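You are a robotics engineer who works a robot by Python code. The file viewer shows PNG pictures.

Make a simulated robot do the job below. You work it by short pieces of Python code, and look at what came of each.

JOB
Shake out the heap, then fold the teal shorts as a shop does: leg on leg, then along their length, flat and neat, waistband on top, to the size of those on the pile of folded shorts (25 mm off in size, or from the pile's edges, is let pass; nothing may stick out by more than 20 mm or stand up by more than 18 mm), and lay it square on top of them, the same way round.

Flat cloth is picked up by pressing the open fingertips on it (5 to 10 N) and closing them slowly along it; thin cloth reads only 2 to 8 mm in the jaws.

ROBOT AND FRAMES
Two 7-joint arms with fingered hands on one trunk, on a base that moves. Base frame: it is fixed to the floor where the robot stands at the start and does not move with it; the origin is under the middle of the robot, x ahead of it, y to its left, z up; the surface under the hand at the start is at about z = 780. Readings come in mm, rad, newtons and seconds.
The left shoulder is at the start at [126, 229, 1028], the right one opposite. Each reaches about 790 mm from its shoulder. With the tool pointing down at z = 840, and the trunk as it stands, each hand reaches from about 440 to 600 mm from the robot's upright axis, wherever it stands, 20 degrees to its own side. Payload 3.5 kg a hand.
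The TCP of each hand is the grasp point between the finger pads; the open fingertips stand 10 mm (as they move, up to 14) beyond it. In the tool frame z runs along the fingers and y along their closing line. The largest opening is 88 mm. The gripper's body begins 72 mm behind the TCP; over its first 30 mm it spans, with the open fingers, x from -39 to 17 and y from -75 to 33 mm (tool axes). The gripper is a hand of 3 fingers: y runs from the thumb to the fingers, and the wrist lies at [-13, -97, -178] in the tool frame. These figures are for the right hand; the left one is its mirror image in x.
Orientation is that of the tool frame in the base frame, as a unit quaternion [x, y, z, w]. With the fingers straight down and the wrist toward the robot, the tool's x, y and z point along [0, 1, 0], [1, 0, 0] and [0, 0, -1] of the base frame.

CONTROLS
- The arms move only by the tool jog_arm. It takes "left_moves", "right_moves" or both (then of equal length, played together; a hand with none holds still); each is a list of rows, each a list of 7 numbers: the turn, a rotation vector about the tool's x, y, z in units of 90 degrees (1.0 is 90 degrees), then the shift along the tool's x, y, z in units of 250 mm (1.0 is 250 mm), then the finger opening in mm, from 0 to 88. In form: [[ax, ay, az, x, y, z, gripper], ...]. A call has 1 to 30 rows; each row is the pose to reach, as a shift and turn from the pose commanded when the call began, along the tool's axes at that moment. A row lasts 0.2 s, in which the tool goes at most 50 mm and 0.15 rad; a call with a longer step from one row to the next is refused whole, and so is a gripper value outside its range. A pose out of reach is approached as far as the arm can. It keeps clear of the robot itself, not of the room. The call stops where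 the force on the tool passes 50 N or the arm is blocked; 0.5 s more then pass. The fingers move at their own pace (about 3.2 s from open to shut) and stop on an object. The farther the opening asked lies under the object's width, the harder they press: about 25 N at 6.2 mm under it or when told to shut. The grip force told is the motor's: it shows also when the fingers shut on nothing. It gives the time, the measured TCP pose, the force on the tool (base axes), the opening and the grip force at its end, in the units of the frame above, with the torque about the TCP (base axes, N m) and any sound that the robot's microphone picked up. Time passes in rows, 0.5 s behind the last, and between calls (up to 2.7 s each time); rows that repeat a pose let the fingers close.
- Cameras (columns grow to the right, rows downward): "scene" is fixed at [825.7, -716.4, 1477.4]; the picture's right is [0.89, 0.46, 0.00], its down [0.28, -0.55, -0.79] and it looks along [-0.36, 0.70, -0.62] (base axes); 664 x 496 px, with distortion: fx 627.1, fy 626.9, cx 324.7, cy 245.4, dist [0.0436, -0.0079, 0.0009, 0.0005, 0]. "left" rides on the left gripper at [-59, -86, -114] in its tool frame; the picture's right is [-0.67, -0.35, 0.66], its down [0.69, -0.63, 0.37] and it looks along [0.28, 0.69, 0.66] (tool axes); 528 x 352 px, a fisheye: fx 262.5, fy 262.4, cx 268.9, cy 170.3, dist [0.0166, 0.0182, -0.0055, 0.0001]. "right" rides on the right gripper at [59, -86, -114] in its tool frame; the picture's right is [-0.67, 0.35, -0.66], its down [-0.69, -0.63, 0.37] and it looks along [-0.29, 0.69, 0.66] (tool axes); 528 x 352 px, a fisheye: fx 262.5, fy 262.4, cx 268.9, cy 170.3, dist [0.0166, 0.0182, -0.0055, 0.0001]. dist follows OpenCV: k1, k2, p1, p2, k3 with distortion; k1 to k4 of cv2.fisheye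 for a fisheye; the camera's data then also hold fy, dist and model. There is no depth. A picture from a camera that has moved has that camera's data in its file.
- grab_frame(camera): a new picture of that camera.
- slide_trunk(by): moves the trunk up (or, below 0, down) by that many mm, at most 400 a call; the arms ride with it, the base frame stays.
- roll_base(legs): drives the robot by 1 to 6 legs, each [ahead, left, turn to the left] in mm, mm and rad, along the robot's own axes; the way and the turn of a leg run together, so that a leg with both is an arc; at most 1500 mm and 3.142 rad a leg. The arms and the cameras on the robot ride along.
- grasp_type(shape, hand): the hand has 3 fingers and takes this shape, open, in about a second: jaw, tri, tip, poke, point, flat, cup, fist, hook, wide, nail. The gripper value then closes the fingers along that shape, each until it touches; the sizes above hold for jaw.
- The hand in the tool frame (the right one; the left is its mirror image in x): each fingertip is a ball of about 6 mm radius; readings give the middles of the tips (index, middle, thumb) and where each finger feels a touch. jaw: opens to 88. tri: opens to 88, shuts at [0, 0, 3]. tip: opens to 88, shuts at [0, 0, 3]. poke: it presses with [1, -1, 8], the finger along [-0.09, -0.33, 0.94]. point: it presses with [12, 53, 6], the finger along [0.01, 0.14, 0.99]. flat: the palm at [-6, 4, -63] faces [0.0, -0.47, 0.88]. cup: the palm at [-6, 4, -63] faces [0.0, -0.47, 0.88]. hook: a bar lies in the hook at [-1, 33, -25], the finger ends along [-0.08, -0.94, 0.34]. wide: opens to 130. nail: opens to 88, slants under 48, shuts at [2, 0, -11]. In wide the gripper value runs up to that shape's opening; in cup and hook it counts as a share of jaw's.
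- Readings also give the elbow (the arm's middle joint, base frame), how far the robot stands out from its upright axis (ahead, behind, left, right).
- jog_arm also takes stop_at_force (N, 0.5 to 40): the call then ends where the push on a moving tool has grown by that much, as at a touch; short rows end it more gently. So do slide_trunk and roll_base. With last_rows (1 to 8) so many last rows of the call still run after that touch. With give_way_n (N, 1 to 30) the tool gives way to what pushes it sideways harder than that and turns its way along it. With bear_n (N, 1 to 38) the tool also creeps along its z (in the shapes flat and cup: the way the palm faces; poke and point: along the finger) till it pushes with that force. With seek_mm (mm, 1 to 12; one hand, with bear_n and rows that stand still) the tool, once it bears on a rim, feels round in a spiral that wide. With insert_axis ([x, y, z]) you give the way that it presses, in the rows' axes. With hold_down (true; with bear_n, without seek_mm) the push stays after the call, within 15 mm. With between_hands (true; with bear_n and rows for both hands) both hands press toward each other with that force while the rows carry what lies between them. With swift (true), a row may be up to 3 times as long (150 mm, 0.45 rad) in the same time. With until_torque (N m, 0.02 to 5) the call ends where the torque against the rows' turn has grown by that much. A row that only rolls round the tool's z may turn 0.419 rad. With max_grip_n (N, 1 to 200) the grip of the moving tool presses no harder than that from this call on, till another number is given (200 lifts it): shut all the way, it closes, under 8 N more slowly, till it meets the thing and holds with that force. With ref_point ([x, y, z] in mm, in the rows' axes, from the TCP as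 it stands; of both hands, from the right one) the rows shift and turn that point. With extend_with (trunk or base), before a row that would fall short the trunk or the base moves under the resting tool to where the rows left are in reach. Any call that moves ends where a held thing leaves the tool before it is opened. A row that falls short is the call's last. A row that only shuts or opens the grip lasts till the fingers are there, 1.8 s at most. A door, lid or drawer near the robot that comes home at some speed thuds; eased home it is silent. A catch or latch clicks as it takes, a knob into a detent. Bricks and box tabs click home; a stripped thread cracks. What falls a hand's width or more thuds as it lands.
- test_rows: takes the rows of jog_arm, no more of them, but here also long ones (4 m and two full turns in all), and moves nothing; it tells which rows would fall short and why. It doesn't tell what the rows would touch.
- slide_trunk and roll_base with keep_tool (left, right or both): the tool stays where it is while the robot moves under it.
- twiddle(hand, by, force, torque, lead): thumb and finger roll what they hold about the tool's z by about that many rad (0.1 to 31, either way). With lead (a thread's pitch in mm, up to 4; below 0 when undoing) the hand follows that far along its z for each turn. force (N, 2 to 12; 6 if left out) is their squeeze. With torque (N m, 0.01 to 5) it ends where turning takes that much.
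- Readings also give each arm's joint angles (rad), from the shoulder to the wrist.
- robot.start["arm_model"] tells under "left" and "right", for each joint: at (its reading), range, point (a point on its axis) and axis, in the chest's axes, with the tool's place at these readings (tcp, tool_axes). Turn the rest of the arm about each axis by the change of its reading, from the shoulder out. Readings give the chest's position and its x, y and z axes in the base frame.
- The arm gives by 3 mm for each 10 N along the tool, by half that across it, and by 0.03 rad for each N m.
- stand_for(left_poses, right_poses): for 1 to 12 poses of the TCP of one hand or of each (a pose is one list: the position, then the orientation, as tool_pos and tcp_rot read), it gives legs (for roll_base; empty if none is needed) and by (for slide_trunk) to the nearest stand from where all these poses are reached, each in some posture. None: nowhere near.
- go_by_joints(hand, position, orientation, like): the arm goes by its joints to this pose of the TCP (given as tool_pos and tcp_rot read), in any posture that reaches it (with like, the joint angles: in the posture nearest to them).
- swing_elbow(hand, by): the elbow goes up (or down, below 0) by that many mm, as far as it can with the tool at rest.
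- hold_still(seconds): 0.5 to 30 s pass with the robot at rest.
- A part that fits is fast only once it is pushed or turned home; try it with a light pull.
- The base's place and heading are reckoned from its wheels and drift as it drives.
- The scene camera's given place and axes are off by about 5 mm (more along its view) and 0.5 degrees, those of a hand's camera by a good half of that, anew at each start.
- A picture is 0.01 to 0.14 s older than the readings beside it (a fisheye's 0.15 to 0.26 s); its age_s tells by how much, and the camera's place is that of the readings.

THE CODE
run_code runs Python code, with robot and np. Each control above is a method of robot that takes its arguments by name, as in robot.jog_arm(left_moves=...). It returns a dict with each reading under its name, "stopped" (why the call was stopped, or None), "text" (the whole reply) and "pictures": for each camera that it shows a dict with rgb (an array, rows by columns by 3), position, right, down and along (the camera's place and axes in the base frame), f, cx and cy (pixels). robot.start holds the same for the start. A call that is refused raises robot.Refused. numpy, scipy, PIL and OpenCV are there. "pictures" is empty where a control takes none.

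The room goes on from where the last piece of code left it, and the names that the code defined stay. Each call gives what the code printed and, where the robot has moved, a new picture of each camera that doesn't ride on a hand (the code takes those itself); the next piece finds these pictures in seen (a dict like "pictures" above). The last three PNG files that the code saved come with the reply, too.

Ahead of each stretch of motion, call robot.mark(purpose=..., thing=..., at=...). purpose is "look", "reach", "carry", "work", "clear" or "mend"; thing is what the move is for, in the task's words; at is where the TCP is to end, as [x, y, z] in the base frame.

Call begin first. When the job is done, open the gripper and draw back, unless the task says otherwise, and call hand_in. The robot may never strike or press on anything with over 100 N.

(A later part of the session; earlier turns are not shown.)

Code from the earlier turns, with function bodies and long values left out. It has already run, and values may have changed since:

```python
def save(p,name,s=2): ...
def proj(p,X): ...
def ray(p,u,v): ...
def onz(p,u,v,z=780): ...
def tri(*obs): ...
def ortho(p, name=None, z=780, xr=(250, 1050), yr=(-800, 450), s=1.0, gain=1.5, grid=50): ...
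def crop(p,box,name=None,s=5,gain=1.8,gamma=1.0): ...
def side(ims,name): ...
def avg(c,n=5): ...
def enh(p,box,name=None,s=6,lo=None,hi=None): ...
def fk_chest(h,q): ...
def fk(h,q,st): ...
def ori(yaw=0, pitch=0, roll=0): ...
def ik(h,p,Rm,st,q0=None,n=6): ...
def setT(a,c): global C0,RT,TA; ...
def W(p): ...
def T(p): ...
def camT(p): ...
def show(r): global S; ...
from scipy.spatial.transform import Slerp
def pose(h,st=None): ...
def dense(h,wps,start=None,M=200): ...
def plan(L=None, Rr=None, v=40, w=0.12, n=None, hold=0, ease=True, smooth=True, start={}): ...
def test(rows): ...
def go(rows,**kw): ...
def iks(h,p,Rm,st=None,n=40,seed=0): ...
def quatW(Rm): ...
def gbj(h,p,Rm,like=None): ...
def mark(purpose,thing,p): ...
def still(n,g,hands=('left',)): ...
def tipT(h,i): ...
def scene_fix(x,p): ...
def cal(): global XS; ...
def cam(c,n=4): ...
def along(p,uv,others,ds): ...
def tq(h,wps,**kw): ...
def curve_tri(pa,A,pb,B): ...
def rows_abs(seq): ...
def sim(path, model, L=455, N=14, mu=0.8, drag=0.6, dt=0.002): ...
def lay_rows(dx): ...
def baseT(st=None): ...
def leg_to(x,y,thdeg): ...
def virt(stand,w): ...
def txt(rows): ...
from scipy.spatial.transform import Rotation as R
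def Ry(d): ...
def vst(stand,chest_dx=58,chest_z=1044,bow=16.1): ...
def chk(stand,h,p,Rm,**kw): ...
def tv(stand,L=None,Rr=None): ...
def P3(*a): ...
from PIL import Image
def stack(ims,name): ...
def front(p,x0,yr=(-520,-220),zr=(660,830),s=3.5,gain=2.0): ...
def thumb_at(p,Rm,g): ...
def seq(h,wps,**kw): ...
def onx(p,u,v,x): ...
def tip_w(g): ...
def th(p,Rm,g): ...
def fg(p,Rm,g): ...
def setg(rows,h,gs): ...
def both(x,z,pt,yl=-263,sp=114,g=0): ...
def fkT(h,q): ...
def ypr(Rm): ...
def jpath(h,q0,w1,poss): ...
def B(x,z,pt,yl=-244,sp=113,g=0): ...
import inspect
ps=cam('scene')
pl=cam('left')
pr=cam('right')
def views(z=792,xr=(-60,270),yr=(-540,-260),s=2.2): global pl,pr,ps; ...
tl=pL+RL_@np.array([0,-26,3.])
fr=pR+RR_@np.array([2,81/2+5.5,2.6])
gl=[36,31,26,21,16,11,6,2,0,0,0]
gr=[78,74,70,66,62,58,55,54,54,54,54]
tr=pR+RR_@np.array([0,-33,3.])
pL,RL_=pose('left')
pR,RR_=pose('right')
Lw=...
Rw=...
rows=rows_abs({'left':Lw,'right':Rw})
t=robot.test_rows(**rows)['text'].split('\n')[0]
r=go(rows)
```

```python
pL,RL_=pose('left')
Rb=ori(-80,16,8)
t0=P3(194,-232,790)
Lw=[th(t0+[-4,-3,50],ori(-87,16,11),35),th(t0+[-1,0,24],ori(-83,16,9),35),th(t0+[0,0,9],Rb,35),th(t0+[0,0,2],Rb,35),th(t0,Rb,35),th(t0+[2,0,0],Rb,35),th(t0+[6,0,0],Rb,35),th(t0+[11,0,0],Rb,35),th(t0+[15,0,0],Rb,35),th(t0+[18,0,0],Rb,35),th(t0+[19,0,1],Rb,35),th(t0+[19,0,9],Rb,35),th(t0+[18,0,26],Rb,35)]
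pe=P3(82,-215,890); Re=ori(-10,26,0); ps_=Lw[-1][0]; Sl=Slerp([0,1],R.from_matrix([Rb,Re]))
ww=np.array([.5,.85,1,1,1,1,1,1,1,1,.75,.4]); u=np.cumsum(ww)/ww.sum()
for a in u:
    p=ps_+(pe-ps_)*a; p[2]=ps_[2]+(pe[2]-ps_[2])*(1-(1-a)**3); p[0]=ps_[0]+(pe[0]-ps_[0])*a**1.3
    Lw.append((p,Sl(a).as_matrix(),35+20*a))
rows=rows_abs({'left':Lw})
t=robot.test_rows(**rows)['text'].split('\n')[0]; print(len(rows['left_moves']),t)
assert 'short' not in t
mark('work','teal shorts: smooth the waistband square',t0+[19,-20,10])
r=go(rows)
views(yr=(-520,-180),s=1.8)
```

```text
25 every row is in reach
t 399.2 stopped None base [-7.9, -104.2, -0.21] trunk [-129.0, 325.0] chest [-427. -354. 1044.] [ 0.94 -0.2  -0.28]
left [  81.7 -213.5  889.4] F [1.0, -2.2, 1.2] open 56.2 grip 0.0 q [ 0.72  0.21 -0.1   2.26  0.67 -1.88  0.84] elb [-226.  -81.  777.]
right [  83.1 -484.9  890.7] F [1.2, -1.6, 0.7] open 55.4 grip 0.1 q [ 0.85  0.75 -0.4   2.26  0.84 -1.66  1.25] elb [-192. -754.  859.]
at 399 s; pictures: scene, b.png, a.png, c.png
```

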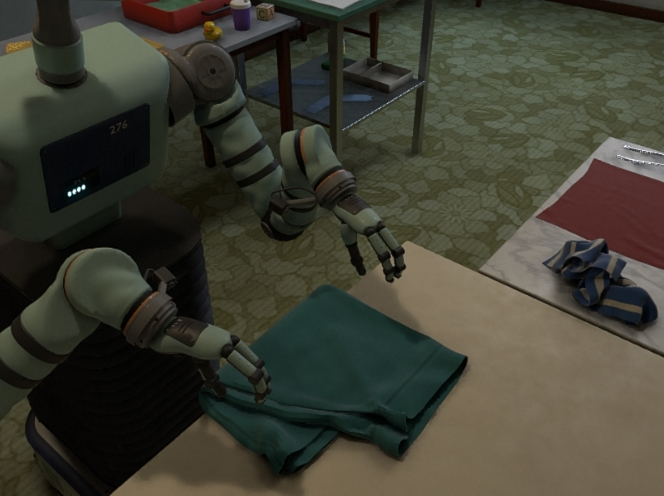

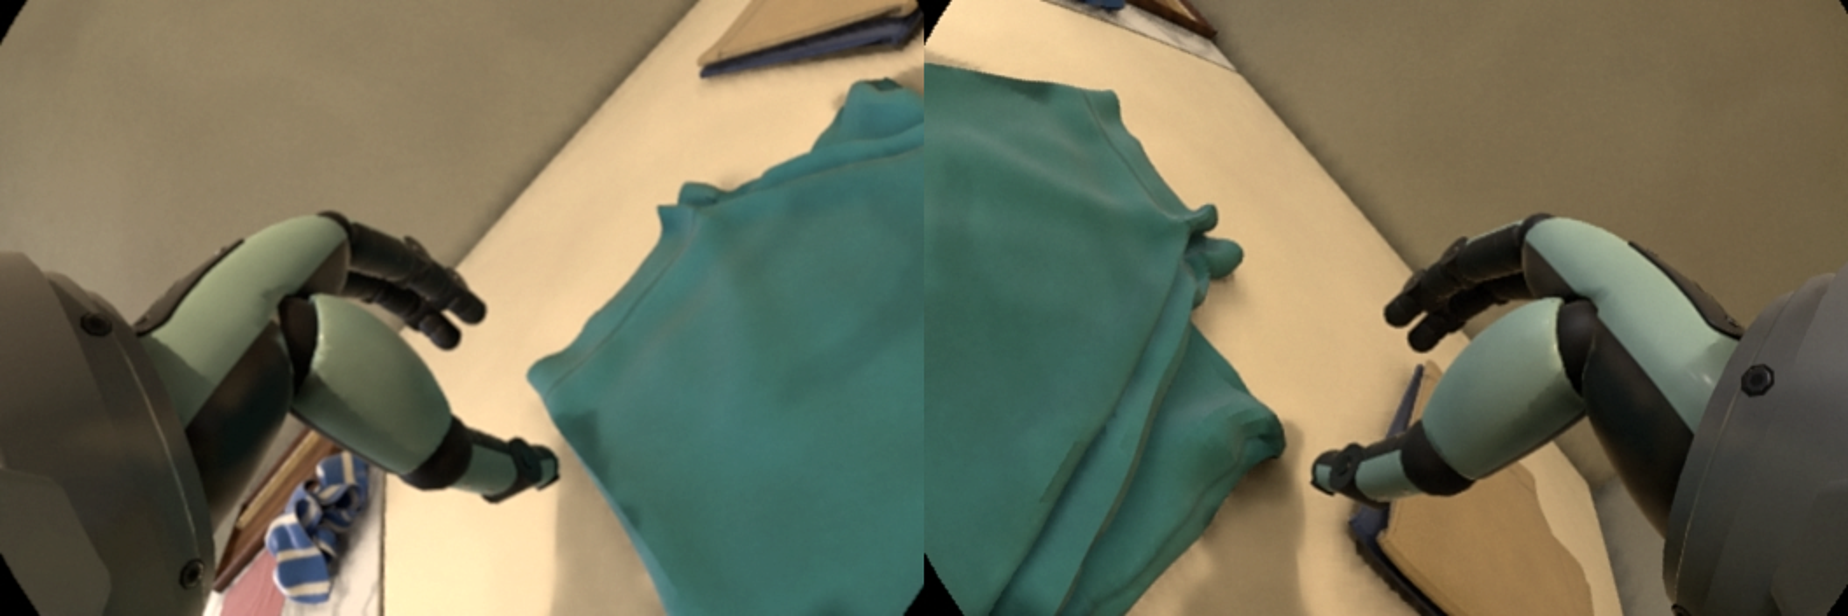

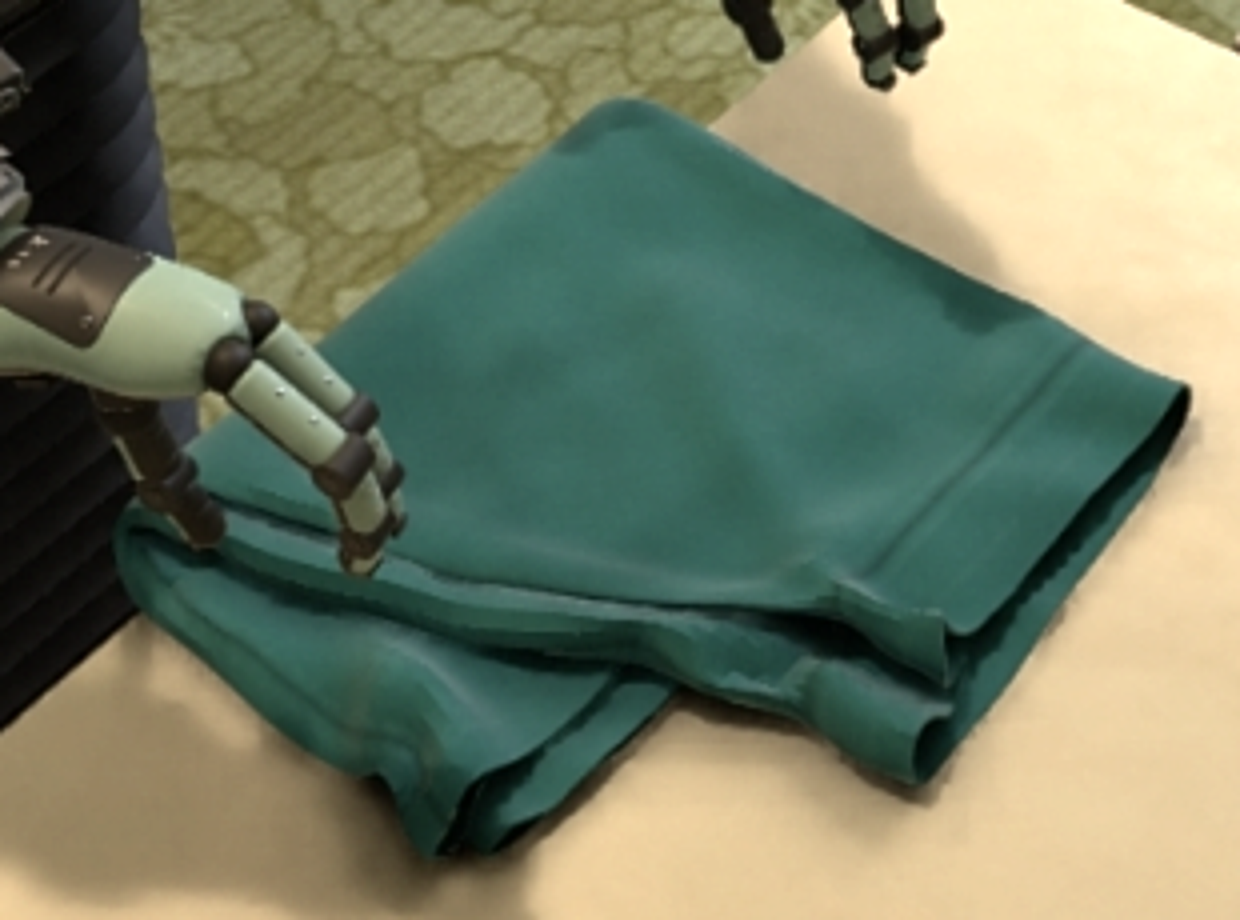

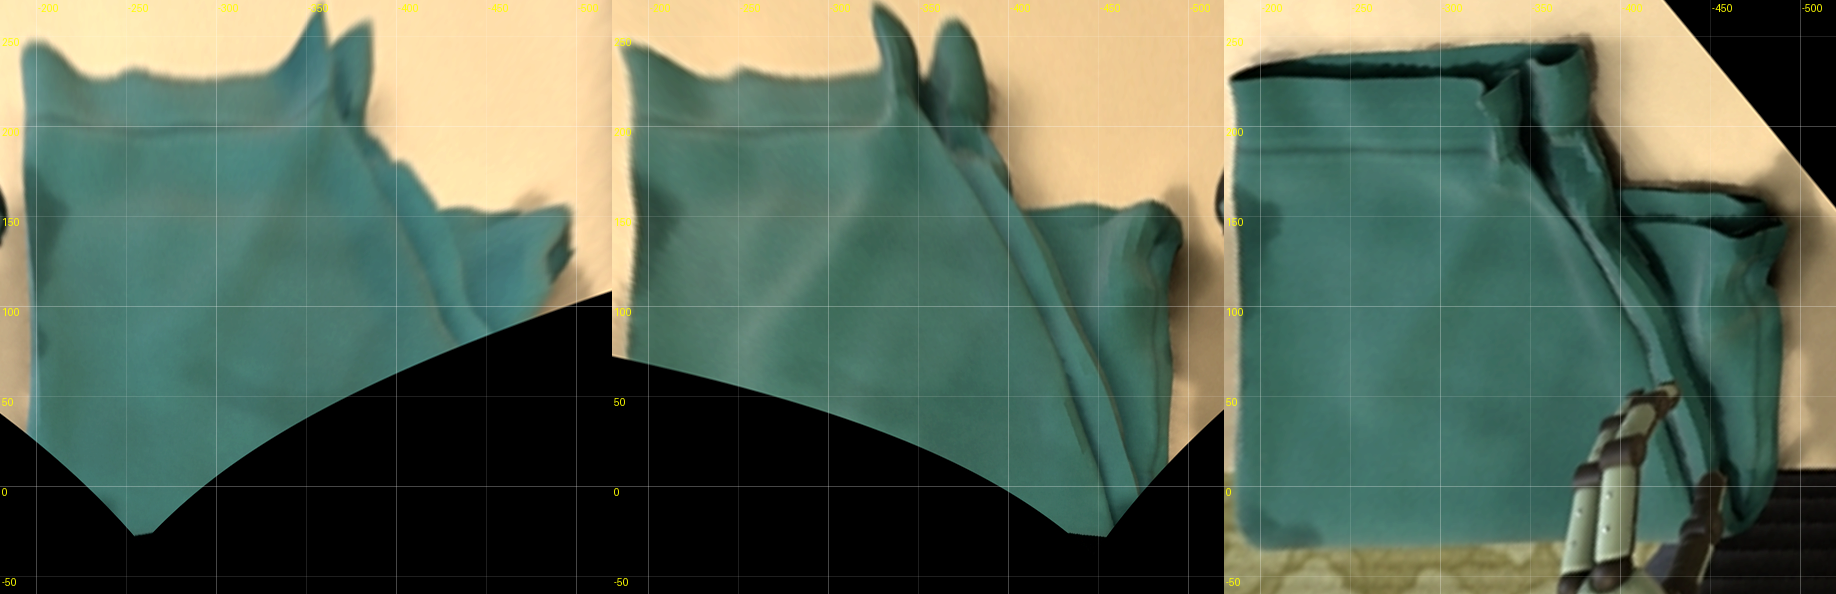

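```python
FL0=ori(-8,66,0); FR0=ori(8,66,0)
def F(x,z,pt,yl=-238,sp=182,g=0): return (P3(x,yl,z),Ry(66-pt)@FL0,g),(P3(x,yl-sp,z),Ry(66-pt)@FR0,g)
for bx in (-570,-600,-630):
    wp=[F(-50,850,45,g=55),F(-45,782,66,g=50),F(-10,780,66,g=50),F(-5,801,66),F(40,880,55),F(110,990,48),F(140,1075,45)]
    print(bx,tv((bx,-340,0),[w_[0] for w_ in wp],[w_[1] for w_ in wp]))
for bx in (-350,-380,-410):
    for pt in (40,48):
        wp=[F(bx+730,1075,pt,yl=-595),F(420,1030,pt,yl=-595),F(290,920,pt,yl=-595),F(162,817,pt,yl=-595),F(115,820,pt,yl=-595,g=25),F(100,900,pt-10,yl=-595,g=25)]
        print(bx,pt,tv((bx,-690,0),[w_[0] for w_ in wp],[w_[1] for w_ in wp]))
print(robot.start['arm_model']['left'])
```

```text
-570 every row is in reach
-600 every row is in reach
-630 every row is in reach
-350 40 left hand would fall short: row 6 (row 6: joint 4 at its end (1 is at the shoulder); short by 55.0 mm and 0.122 rad; the last pose is in reach with the trunk moved by 50.0 mm; with extend_with the robot looks for a place from which the rows are in reach)
-350 48 left hand would fall short: row 6 (row 6: joint 4 at its end (1 is at the shoulder); short by 46.0 mm and 0.105 rad; the last pose is in reach with the trunk moved by 50.0 mm; with extend_with the robot looks for a place from which the rows are in reach)
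-380 40 every row is in reach
-380 48 left hand would fall short: row 6 (row 6: joint 4 at its end (1 is at the shoulder); short by 10.0 mm and 0.017 rad; the last pose is in reach with the trunk moved by 50.0 mm; with extend_with the robot looks for a place from which the rows are in reach)
-410 40 every row is in reach
-410 48 every row is in reach
{'at': [2.6358, 1.08629, -1.34809, 1.86017, 2.46091, -2.05076, 2.04919], 'range': [[-1.15192, 2.96706], [-0.40143, 2.56563], [-2.56563, 2.56563], [0.03491, 2.51327], [-2.86234, 2.86234], [-2.86234, 2.86234], [-3.00197, 3.00197]], 'point': [[36.3, 173.9, 0.2], [45.8, 230.3, 35.8], [76.5, 274.9, 108.2], [152.1, 354.0, 290.6], [166.0, 271.5, 337.6], [173.1, 82.4, 382.0], [218.8, 82.4, 351.5]], 'axis': [[0.0007, -0.9556, -0.2947], [-0.8765, -0.1425, 0.4599], [-0.3396, -0.4941, -0.8003], [0.9302, -0.0504, -0.3636], [-0.0366, 0.9729, -0.2285], [-0.8433, 0.3975, -0.3617], [-0.8313, 0.0006, 0.5559]], 'slides': [False, False, False, False, False, False, False], 'tcp': [323.1, 69.6, 246.1], 'tool_axes': [[-0.0006, 1.0, -0.0019], [0.9442, 0.0011, 0.3293], [0.3293, -0.0016, -0.9442]]}
at 399 s; pictures: scene
```

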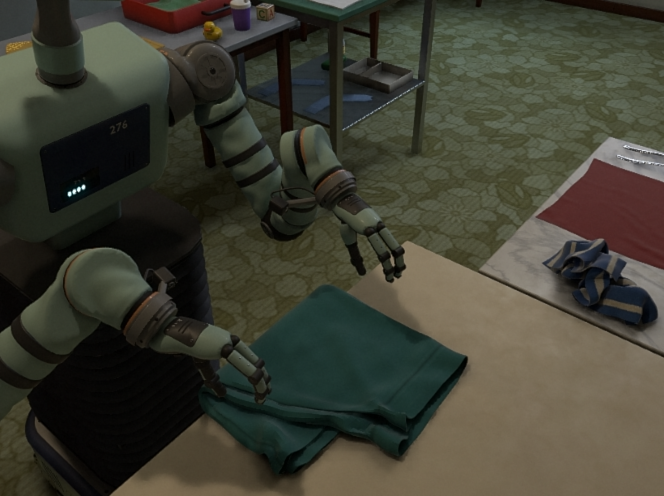

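```python
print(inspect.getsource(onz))
for uv in [(290,205),(335,208),(416,152),(247,172)]:
    print(uv,np.round(onz(ps,uv,0)))
for z in (700,760):
    for uv in [(297,20),(240,36),(5,45),(60,25),(160,42)]:
        print(z,uv,np.round(onz(ps,uv,z)))
im=ortho(ps,'a.png',z=0,xr=(-1700,200),yr=(-1100,1200),s=0.5,gain=2.0,grid=200)
```

```text
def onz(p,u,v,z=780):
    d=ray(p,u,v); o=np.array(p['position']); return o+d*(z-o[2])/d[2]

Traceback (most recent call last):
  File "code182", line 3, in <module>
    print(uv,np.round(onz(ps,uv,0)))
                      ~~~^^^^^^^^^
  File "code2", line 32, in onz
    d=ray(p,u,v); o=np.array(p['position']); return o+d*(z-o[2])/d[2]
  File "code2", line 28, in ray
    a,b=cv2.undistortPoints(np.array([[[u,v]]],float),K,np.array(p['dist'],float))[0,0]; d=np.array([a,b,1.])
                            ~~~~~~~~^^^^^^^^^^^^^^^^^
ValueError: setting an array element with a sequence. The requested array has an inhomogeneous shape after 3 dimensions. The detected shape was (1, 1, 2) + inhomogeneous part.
at 399 s; pictures: none, as the robot has not moved
```

```python
for uv in [(290,205),(335,208),(416,152),(247,172)]:
    print(uv,np.round(onz(ps,*uv,0)))
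for z in (700,760):
    for uv in [(297,20),(240,36),(5,45),(60,25),(160,42)]:
        print(z,uv,np.round(onz(ps,*uv,z)))
im=ortho(ps,'a.png',z=0,xr=(-1700,200),yr=(-1100,1200),s=0.5,gain=2.0,grid=200)
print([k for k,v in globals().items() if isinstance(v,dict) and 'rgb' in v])
```

```text
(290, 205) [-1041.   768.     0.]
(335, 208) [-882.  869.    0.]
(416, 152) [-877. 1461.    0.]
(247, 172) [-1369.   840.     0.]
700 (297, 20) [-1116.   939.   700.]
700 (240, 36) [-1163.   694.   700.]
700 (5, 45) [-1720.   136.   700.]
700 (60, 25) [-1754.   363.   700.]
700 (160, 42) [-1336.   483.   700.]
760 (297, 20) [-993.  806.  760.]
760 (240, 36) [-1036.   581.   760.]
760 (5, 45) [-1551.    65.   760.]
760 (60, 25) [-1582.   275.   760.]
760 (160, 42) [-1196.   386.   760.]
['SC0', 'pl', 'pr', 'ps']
at 399 s; pictures: a.png
```

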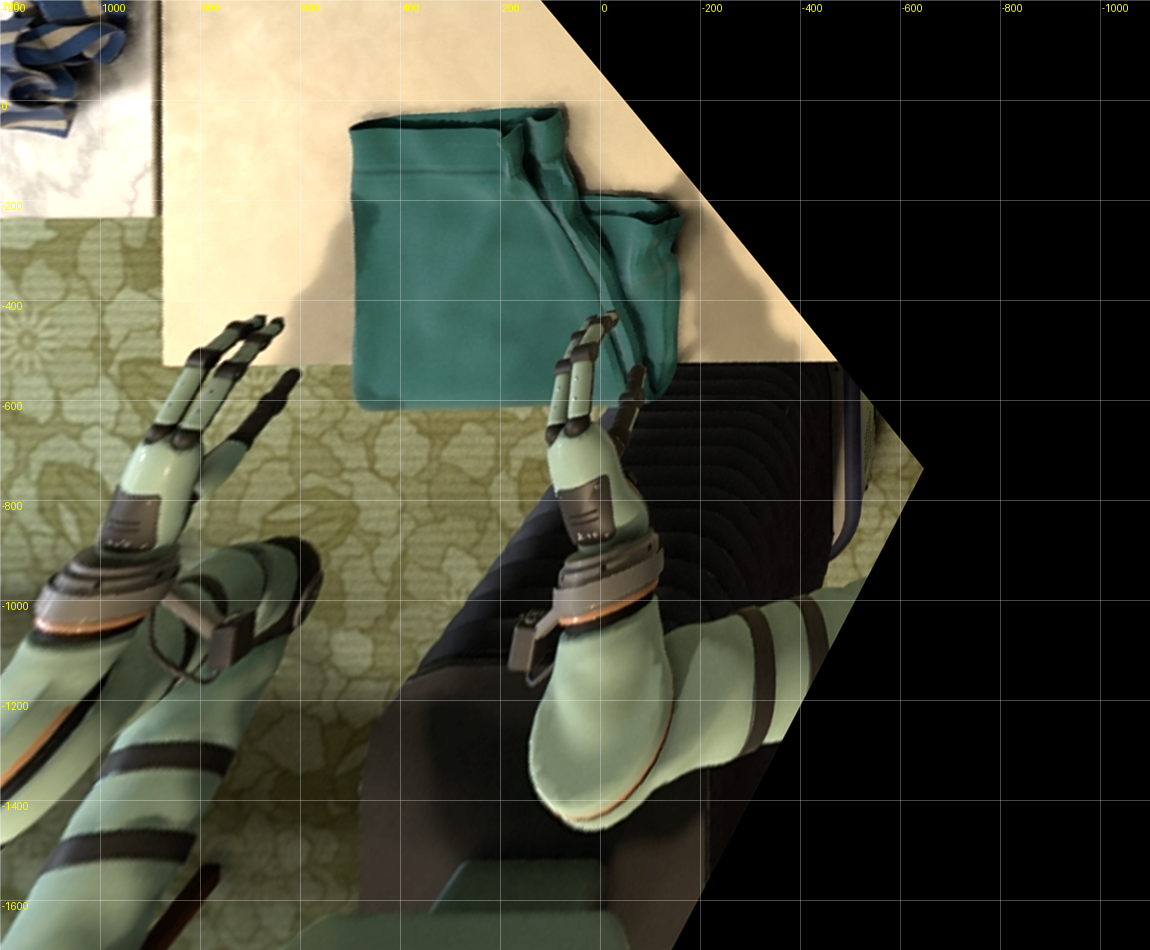

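```python
mark('reach','teal shorts: folded edge',P3(-5,-238,801))
r=robot.roll_base(legs=[leg_to(-598,-338,0)]); show(r); print(baseT())
views(z=780,xr=(-120,280),yr=(-560,-140),s=1.5)
print(pl['position'],pr['position'])
```

```text
t 401.0 stopped None base [-127.0, -68.4, -0.21] trunk [-129.0, 325.0] chest [-548. -339. 1044.] [ 0.94 -0.2  -0.28]
left [ -38.4 -201.   889.1] F [-0.1, -0.9, 0.0] open 56.2 grip 0.0 q [ 0.72  0.21 -0.1   2.26  0.67 -1.88  0.84] elb [-345.  -68.  777.]
right [ -37.7 -472.5  890.3] F [1.9, -0.4, 0.0] open 55.4 grip 0.1 q [ 0.85  0.75 -0.4   2.26  0.84 -1.66  1.25] elb [-314. -740.  859.]
(array([-603.39837566, -343.51529842]), np.float64(0.0011848394913138716))
[-173.90846459 -236.40663261  953.3       ] [-175.11839959 -447.34666214  955.7       ]
at 401 s; pictures: scene, b.png, a.png, c.png
```

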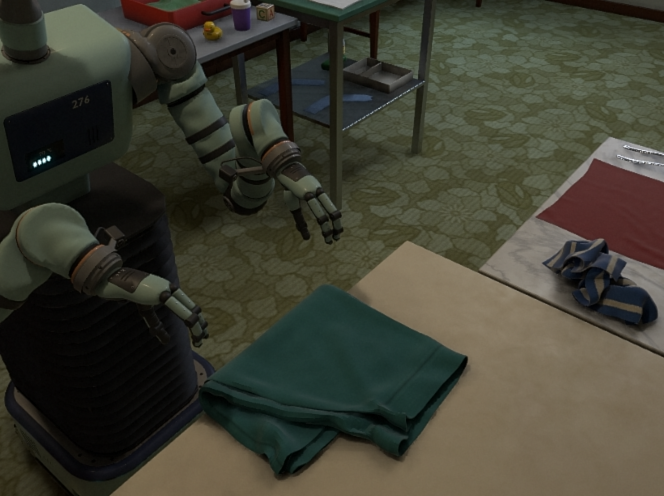

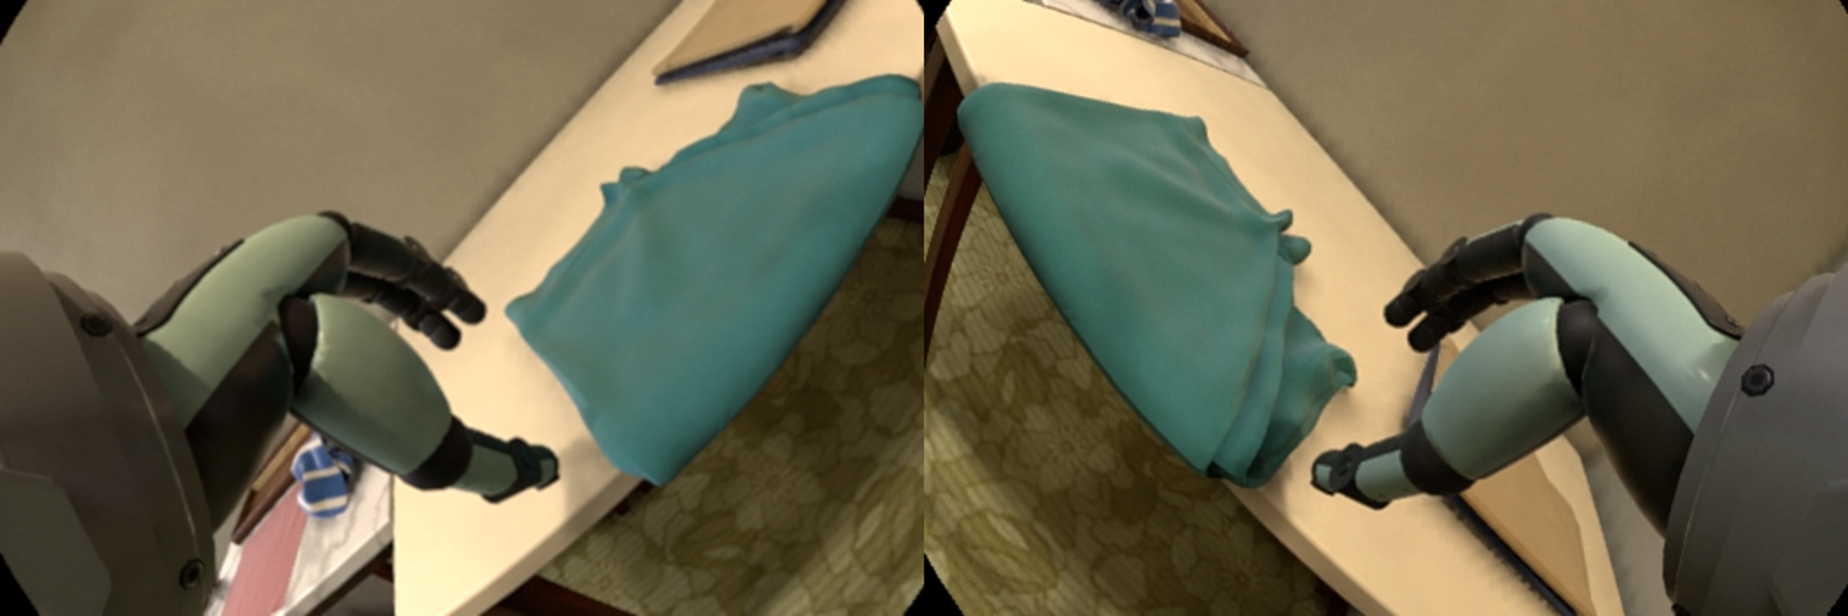

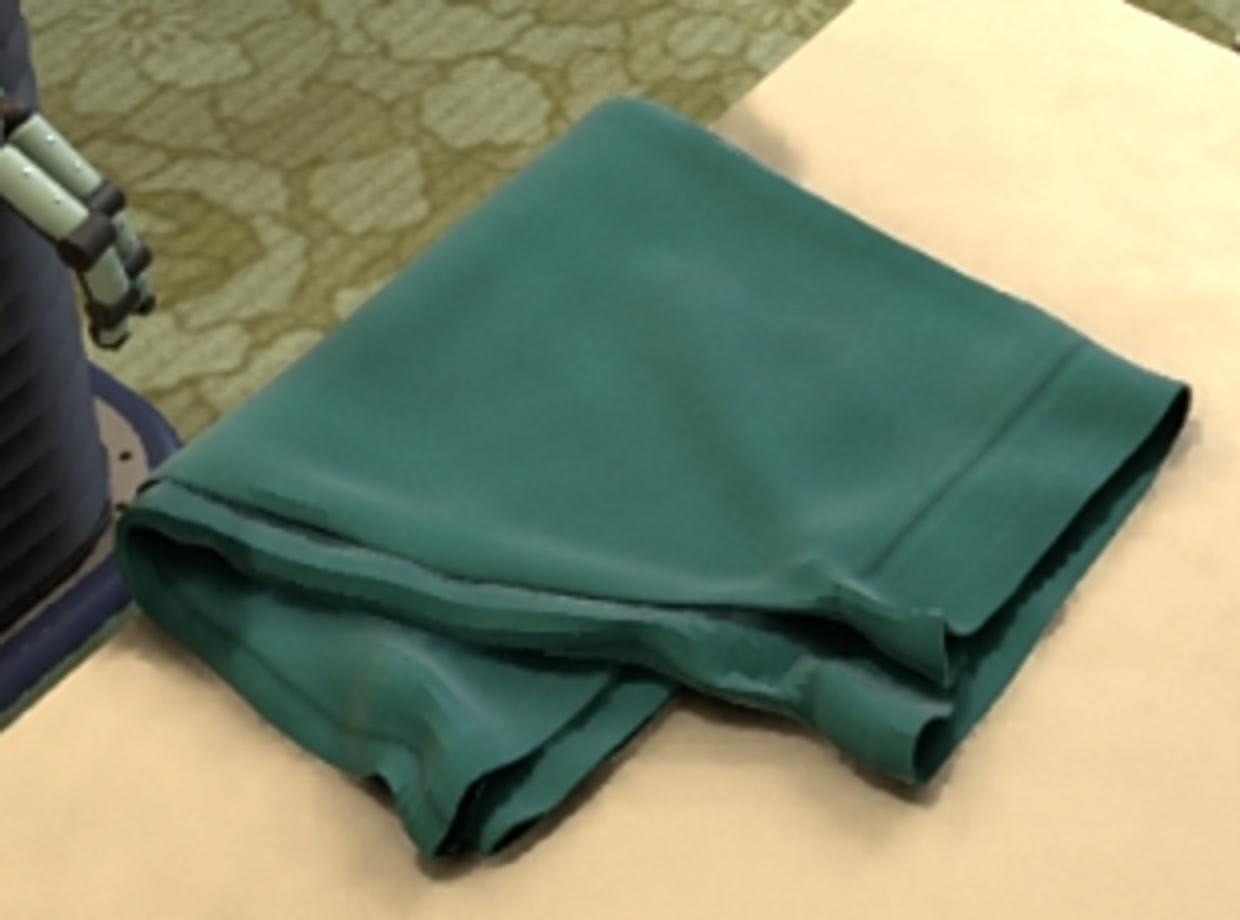

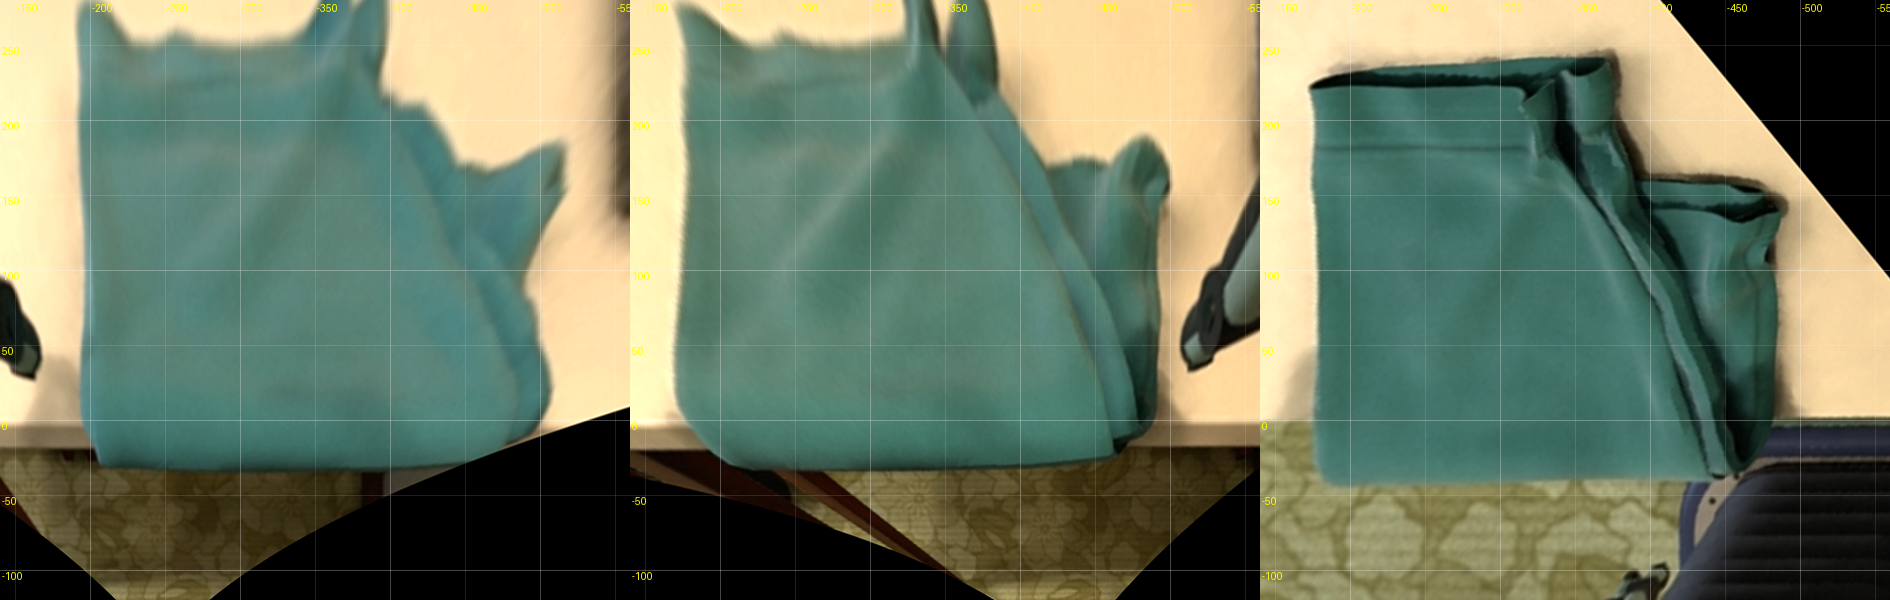

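```python
def F(x,z,pt,yl=-238,sp=184,g=0): return (P3(x,yl,z),Ry(66-pt)@FL0,g),(P3(x,yl-sp,z),Ry(66-pt)@FR0,g)
def Ff(x,z,pt,g,yl=-238,sp=184):   # by finger tips, keeping TCP y
    out=[]
    for p,Rm,_ in F(x,z,pt,yl,sp,g):
        q=fg(p,Rm,g)[0]; q[1]=p[1]; out.append((q,Rm,g))
    return tuple(out)
wp=[F(-58,845,42,yl=-222,sp=222,g=55),F(-66,800,58,yl=-235,sp=190,g=54),Ff(-34,814,66,52),Ff(-2,811,66,50)]
rows=plan(L=[w_[0] for w_ in wp],Rr=[w_[1] for w_ in wp],v=16,w=0.09)
t=robot.test_rows(**rows)['text']; print(len(rows['left_moves']),t)
assert 'short' not in t
r=go(rows)
for h in ('left','right'):
    p,Rm=pose(h); print(h,[(p+Rm@np.array(v)).round(1).tolist() for v in r[h+'_fingertips']], np.round(ypr(Rm),1))
ps=cam('scene'); pl=cam('left'); pr=cam('right')
im=np.hstack([pl['rgb'],pr['rgb']]); Image.fromarray(np.clip(im*2.0,0,255).astype('uint8')).resize((1848,616),Image.BICUBIC).save('b.png')
Image.fromarray(np.clip(ps['rgb'][200:490,90:480]*2.0,0,255).astype('uint8')).resize((1365,1015),Image.BICUBIC).save('a.png')
stack_=[np.array(front(p,-20,yr=(-520,-160),zr=(720,840),s=4,gain=2.4)) for p in (pl,pr)]
Image.fromarray(np.vstack(stack_)).save('c.png')
```

```text
13 every row is in reach
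left fingertips at the last pose, as now bent (base frame): [[481.0, -98.0, 814.0], [487.0, -85.0, 813.0], [458.0, -85.0, 753.0]]
right fingertips at the last pose, as now bent (base frame): [[446.0, -264.0, 814.0], [445.0, -278.0, 814.0], [419.0, -267.0, 752.0]]
t 404.6 stopped None base [-126.9, -68.4, -0.21] trunk [-129.0, 325.0] chest [-548. -339. 1044.] [ 0.94 -0.2  -0.28]
left [ -17.8 -237.8  784.8] F [-0.2, -2.6, 1.9] open 49.7 grip 0.0 q [ 0.33  0.23 -0.42  1.84 -1.31 -0.49  1.68] elb [-463.  -50.  738.]
right [ -16.8 -422.8  785. ] F [3.6, -0.3, 1.4] open 51.8 grip 0.1 q [ 0.58  0.52 -0.8   1.83 -1.   -1.    1.95] elb [-389. -693.  778.]
left [[-3.2, -244.9, 812.2], [0.1, -230.0, 811.9], [-27.3, -236.0, 755.4]] [-7.8 66.   0.2]
right [[-1.6, -415.0, 811.6], [0.1, -429.9, 812.6], [-27.0, -424.5, 753.8]] [ 7.8 65.9 -0. ]
at 405 s; pictures: scene, b.png, a.png, c.png
```

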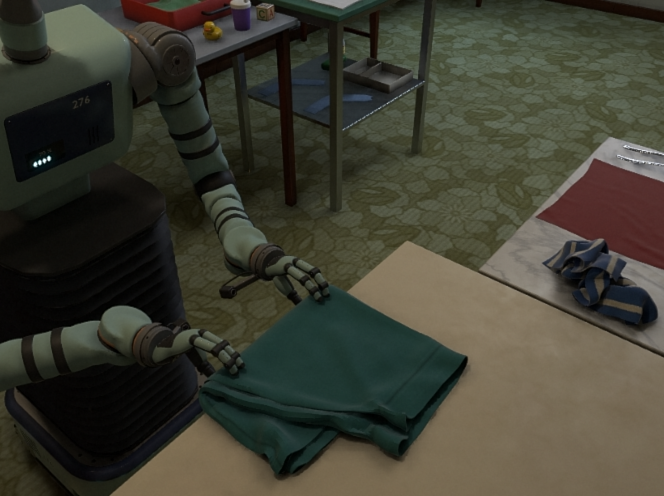

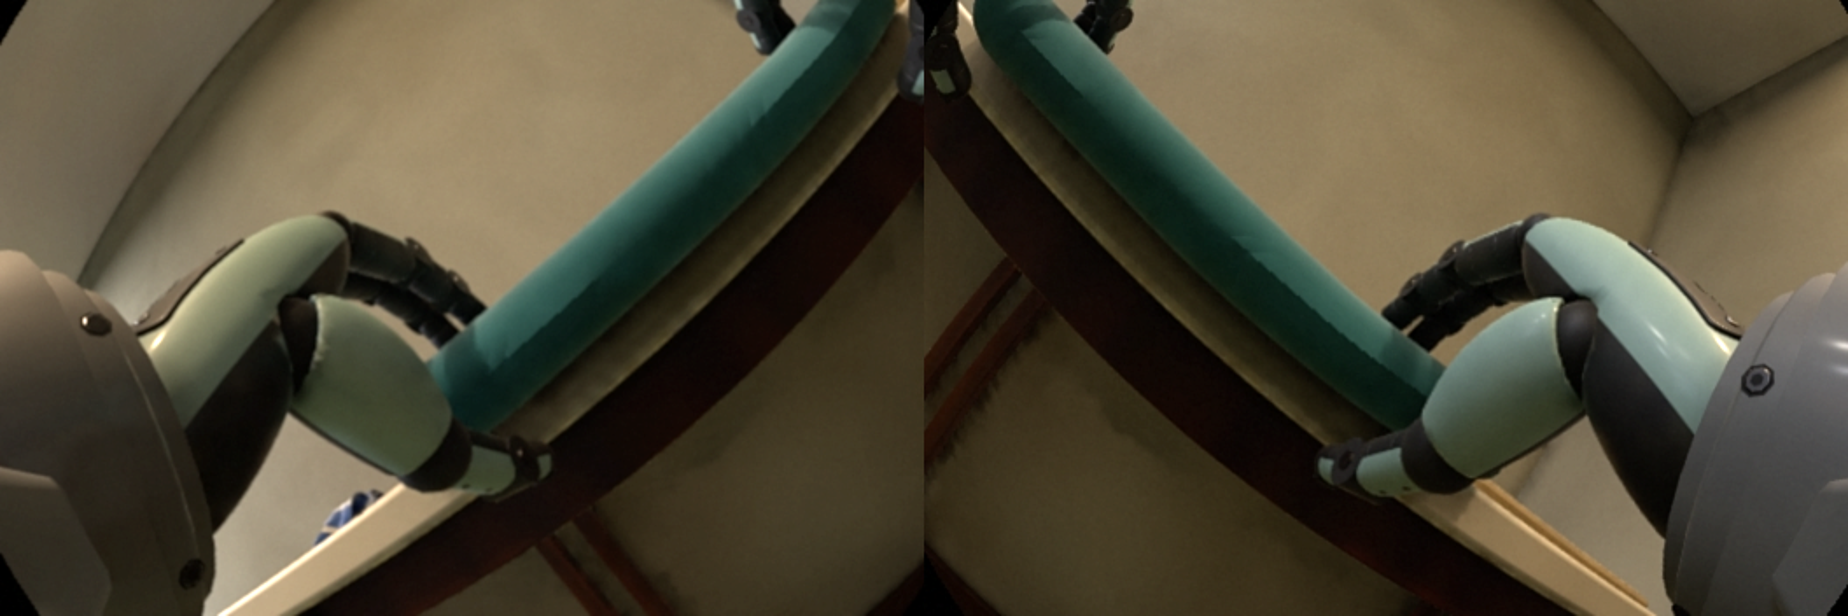

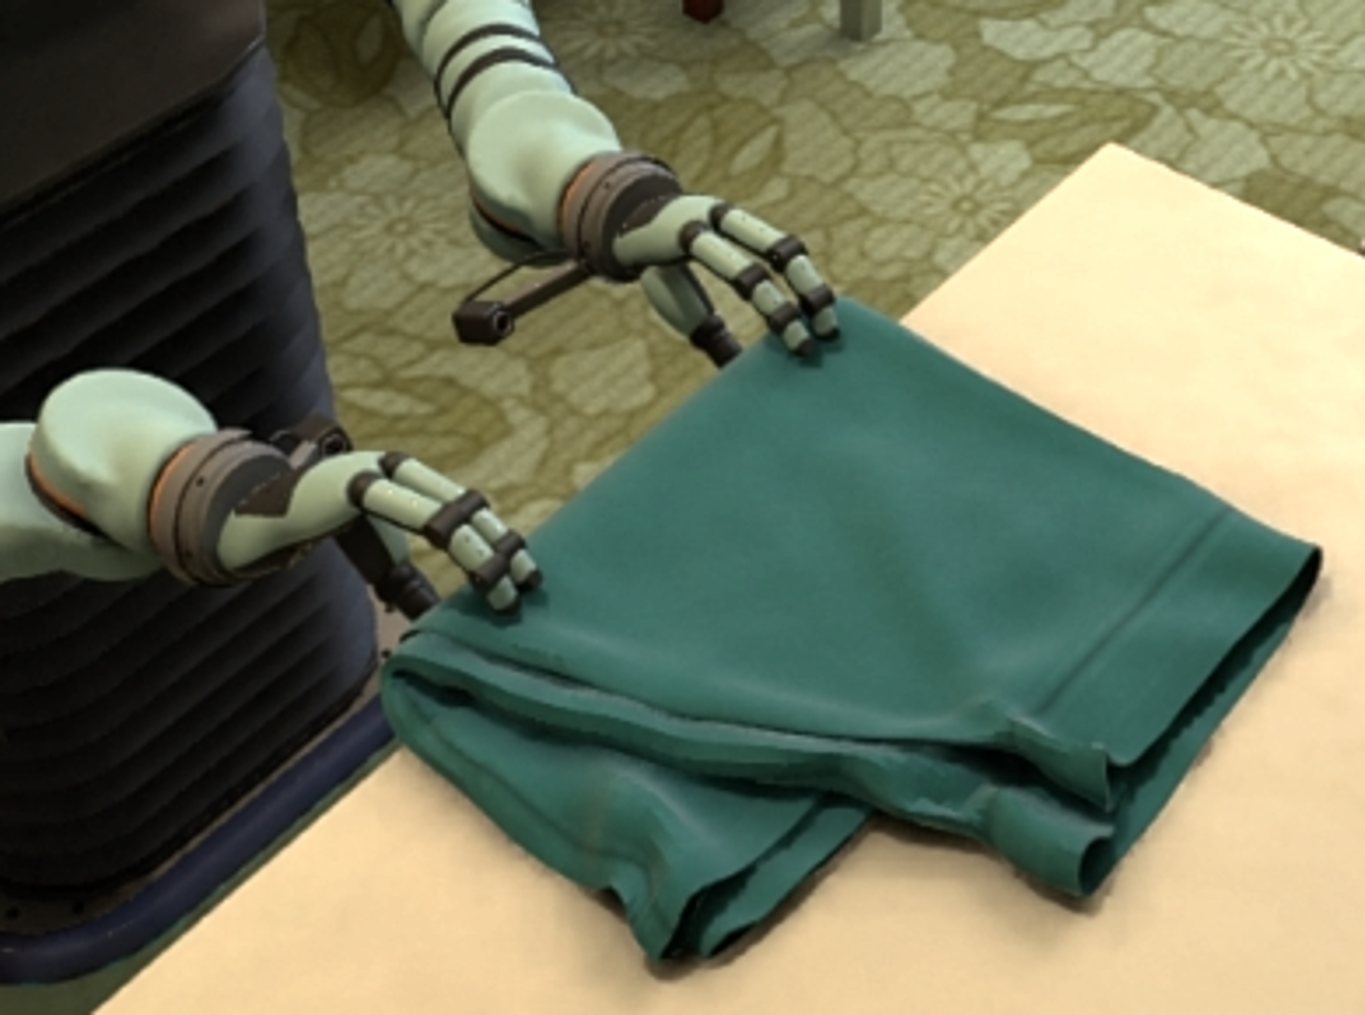

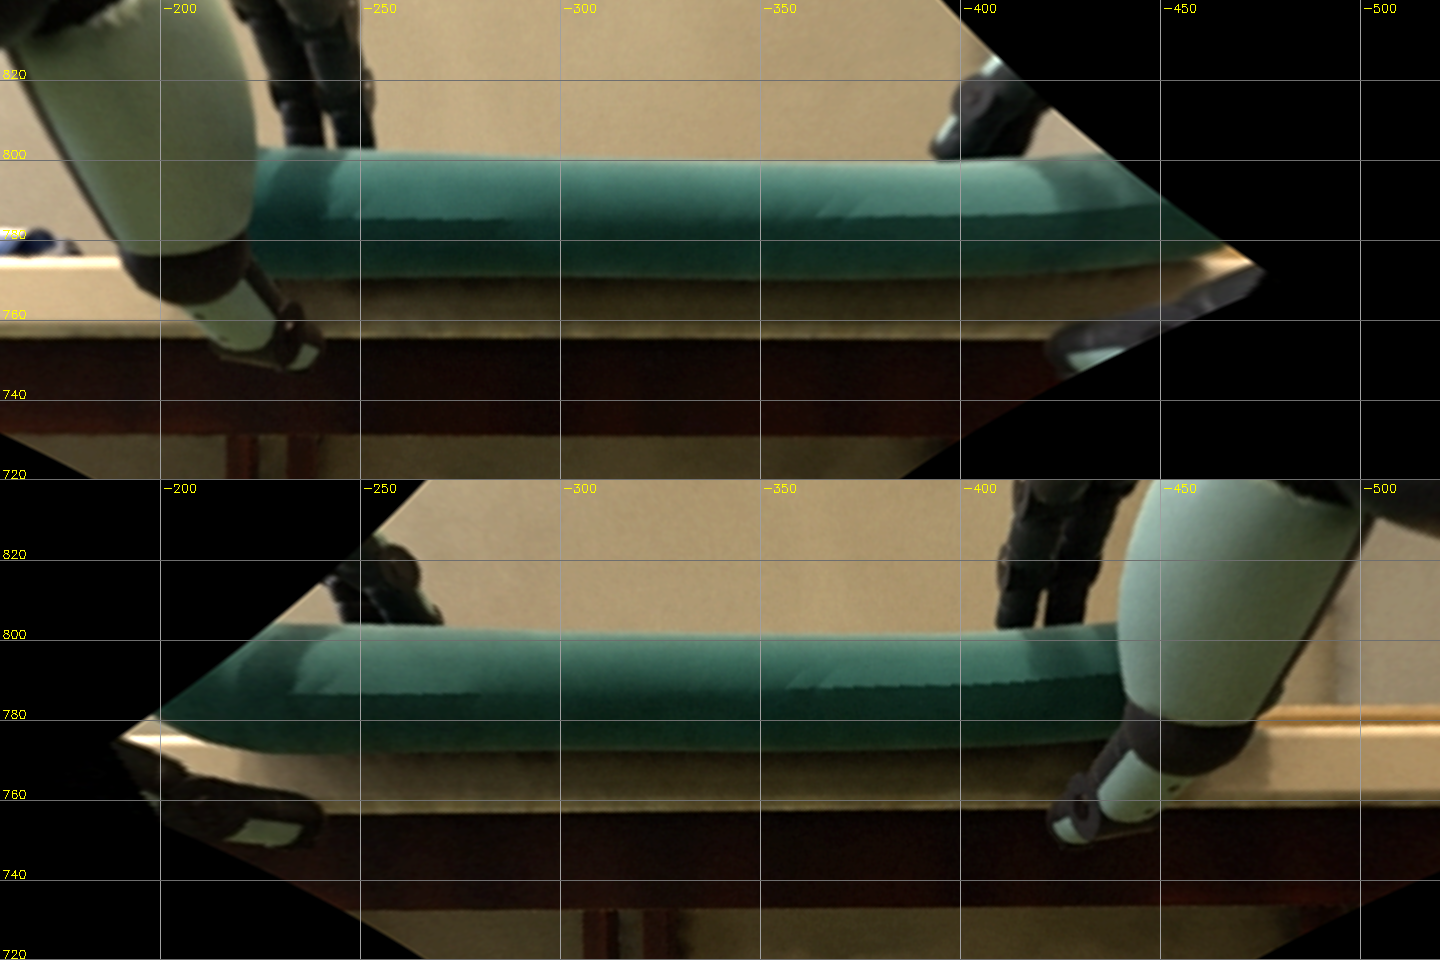

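```python
wp=[]
for g,z in zip([46,41,36,31,26,21,16,11,6,2,0,0,0],[810,809.3,808.6,808,807.6,807.3,807,807,807,807,807,807,807]):
    a,b=Ff(-1.5,z,66,max(g,7)); wp.append(((a[0],a[1],g),(b[0],b[1],g)))
rows=rows_abs({'left':[w_[0] for w_ in wp],'right':[w_[1] for w_ in wp]})
t=robot.test_rows(**rows)['text'].split('\n')[0]; print(t)
assert 'short' not in t
r=go(rows)
for h in ('left','right'):
    p,Rm=pose(h); print(h,[(p+Rm@np.array(v)).round(1).tolist() for v in r[h+'_fingertips']], np.round(ypr(Rm),1))
ps=cam('scene'); pl=cam('left'); pr=cam('right')
im=np.hstack([pl['rgb'],pr['rgb']]); Image.fromarray(np.clip(im*2.0,0,255).astype('uint8')).resize((1848,616),Image.BICUBIC).save('b.png')
Image.fromarray(np.clip(ps['rgb'][200:490,90:480]*2.0,0,255).astype('uint8')).resize((1365,1015),Image.BICUBIC).save('a.png')
ortho(ps,'c.png',z=795,xr=(-100,280),yr=(-540,-160),s=2.5,gain=2.1)
```

```text
every row is in reach
t 408.0 stopped None base [-126.9, -68.4, -0.21] trunk [-129.0, 325.0] chest [-548. -339. 1044.] [ 0.94 -0.2  -0.28]
left [  -8.2 -237.9  799.8] F [-0.2, -3.8, 0.7] open 7.6 grip 25.0 q [ 0.37  0.23 -0.4   1.85 -1.21 -0.48  1.59] elb [-452.  -50.  740.]
right [  -7.4 -421.7  800.1] F [1.9, 0.2, 1.4] open 6.5 grip 24.7 q [ 0.6   0.52 -0.78  1.84 -0.95 -0.98  1.91] elb [-380. -692.  781.]
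left [[-2.4, -243.0, 807.7], [0.3, -229.0, 807.9], [-10.8, -239.2, 795.5]] [-8.2 66.3 -0.1]
right [[-1.5, -416.0, 807.6], [1.0, -428.5, 809.1], [-9.6, -420.8, 795.1]] [ 8.1 66.2  0.1]
at 408 s; pictures: scene, b.png, a.png, c.png
```

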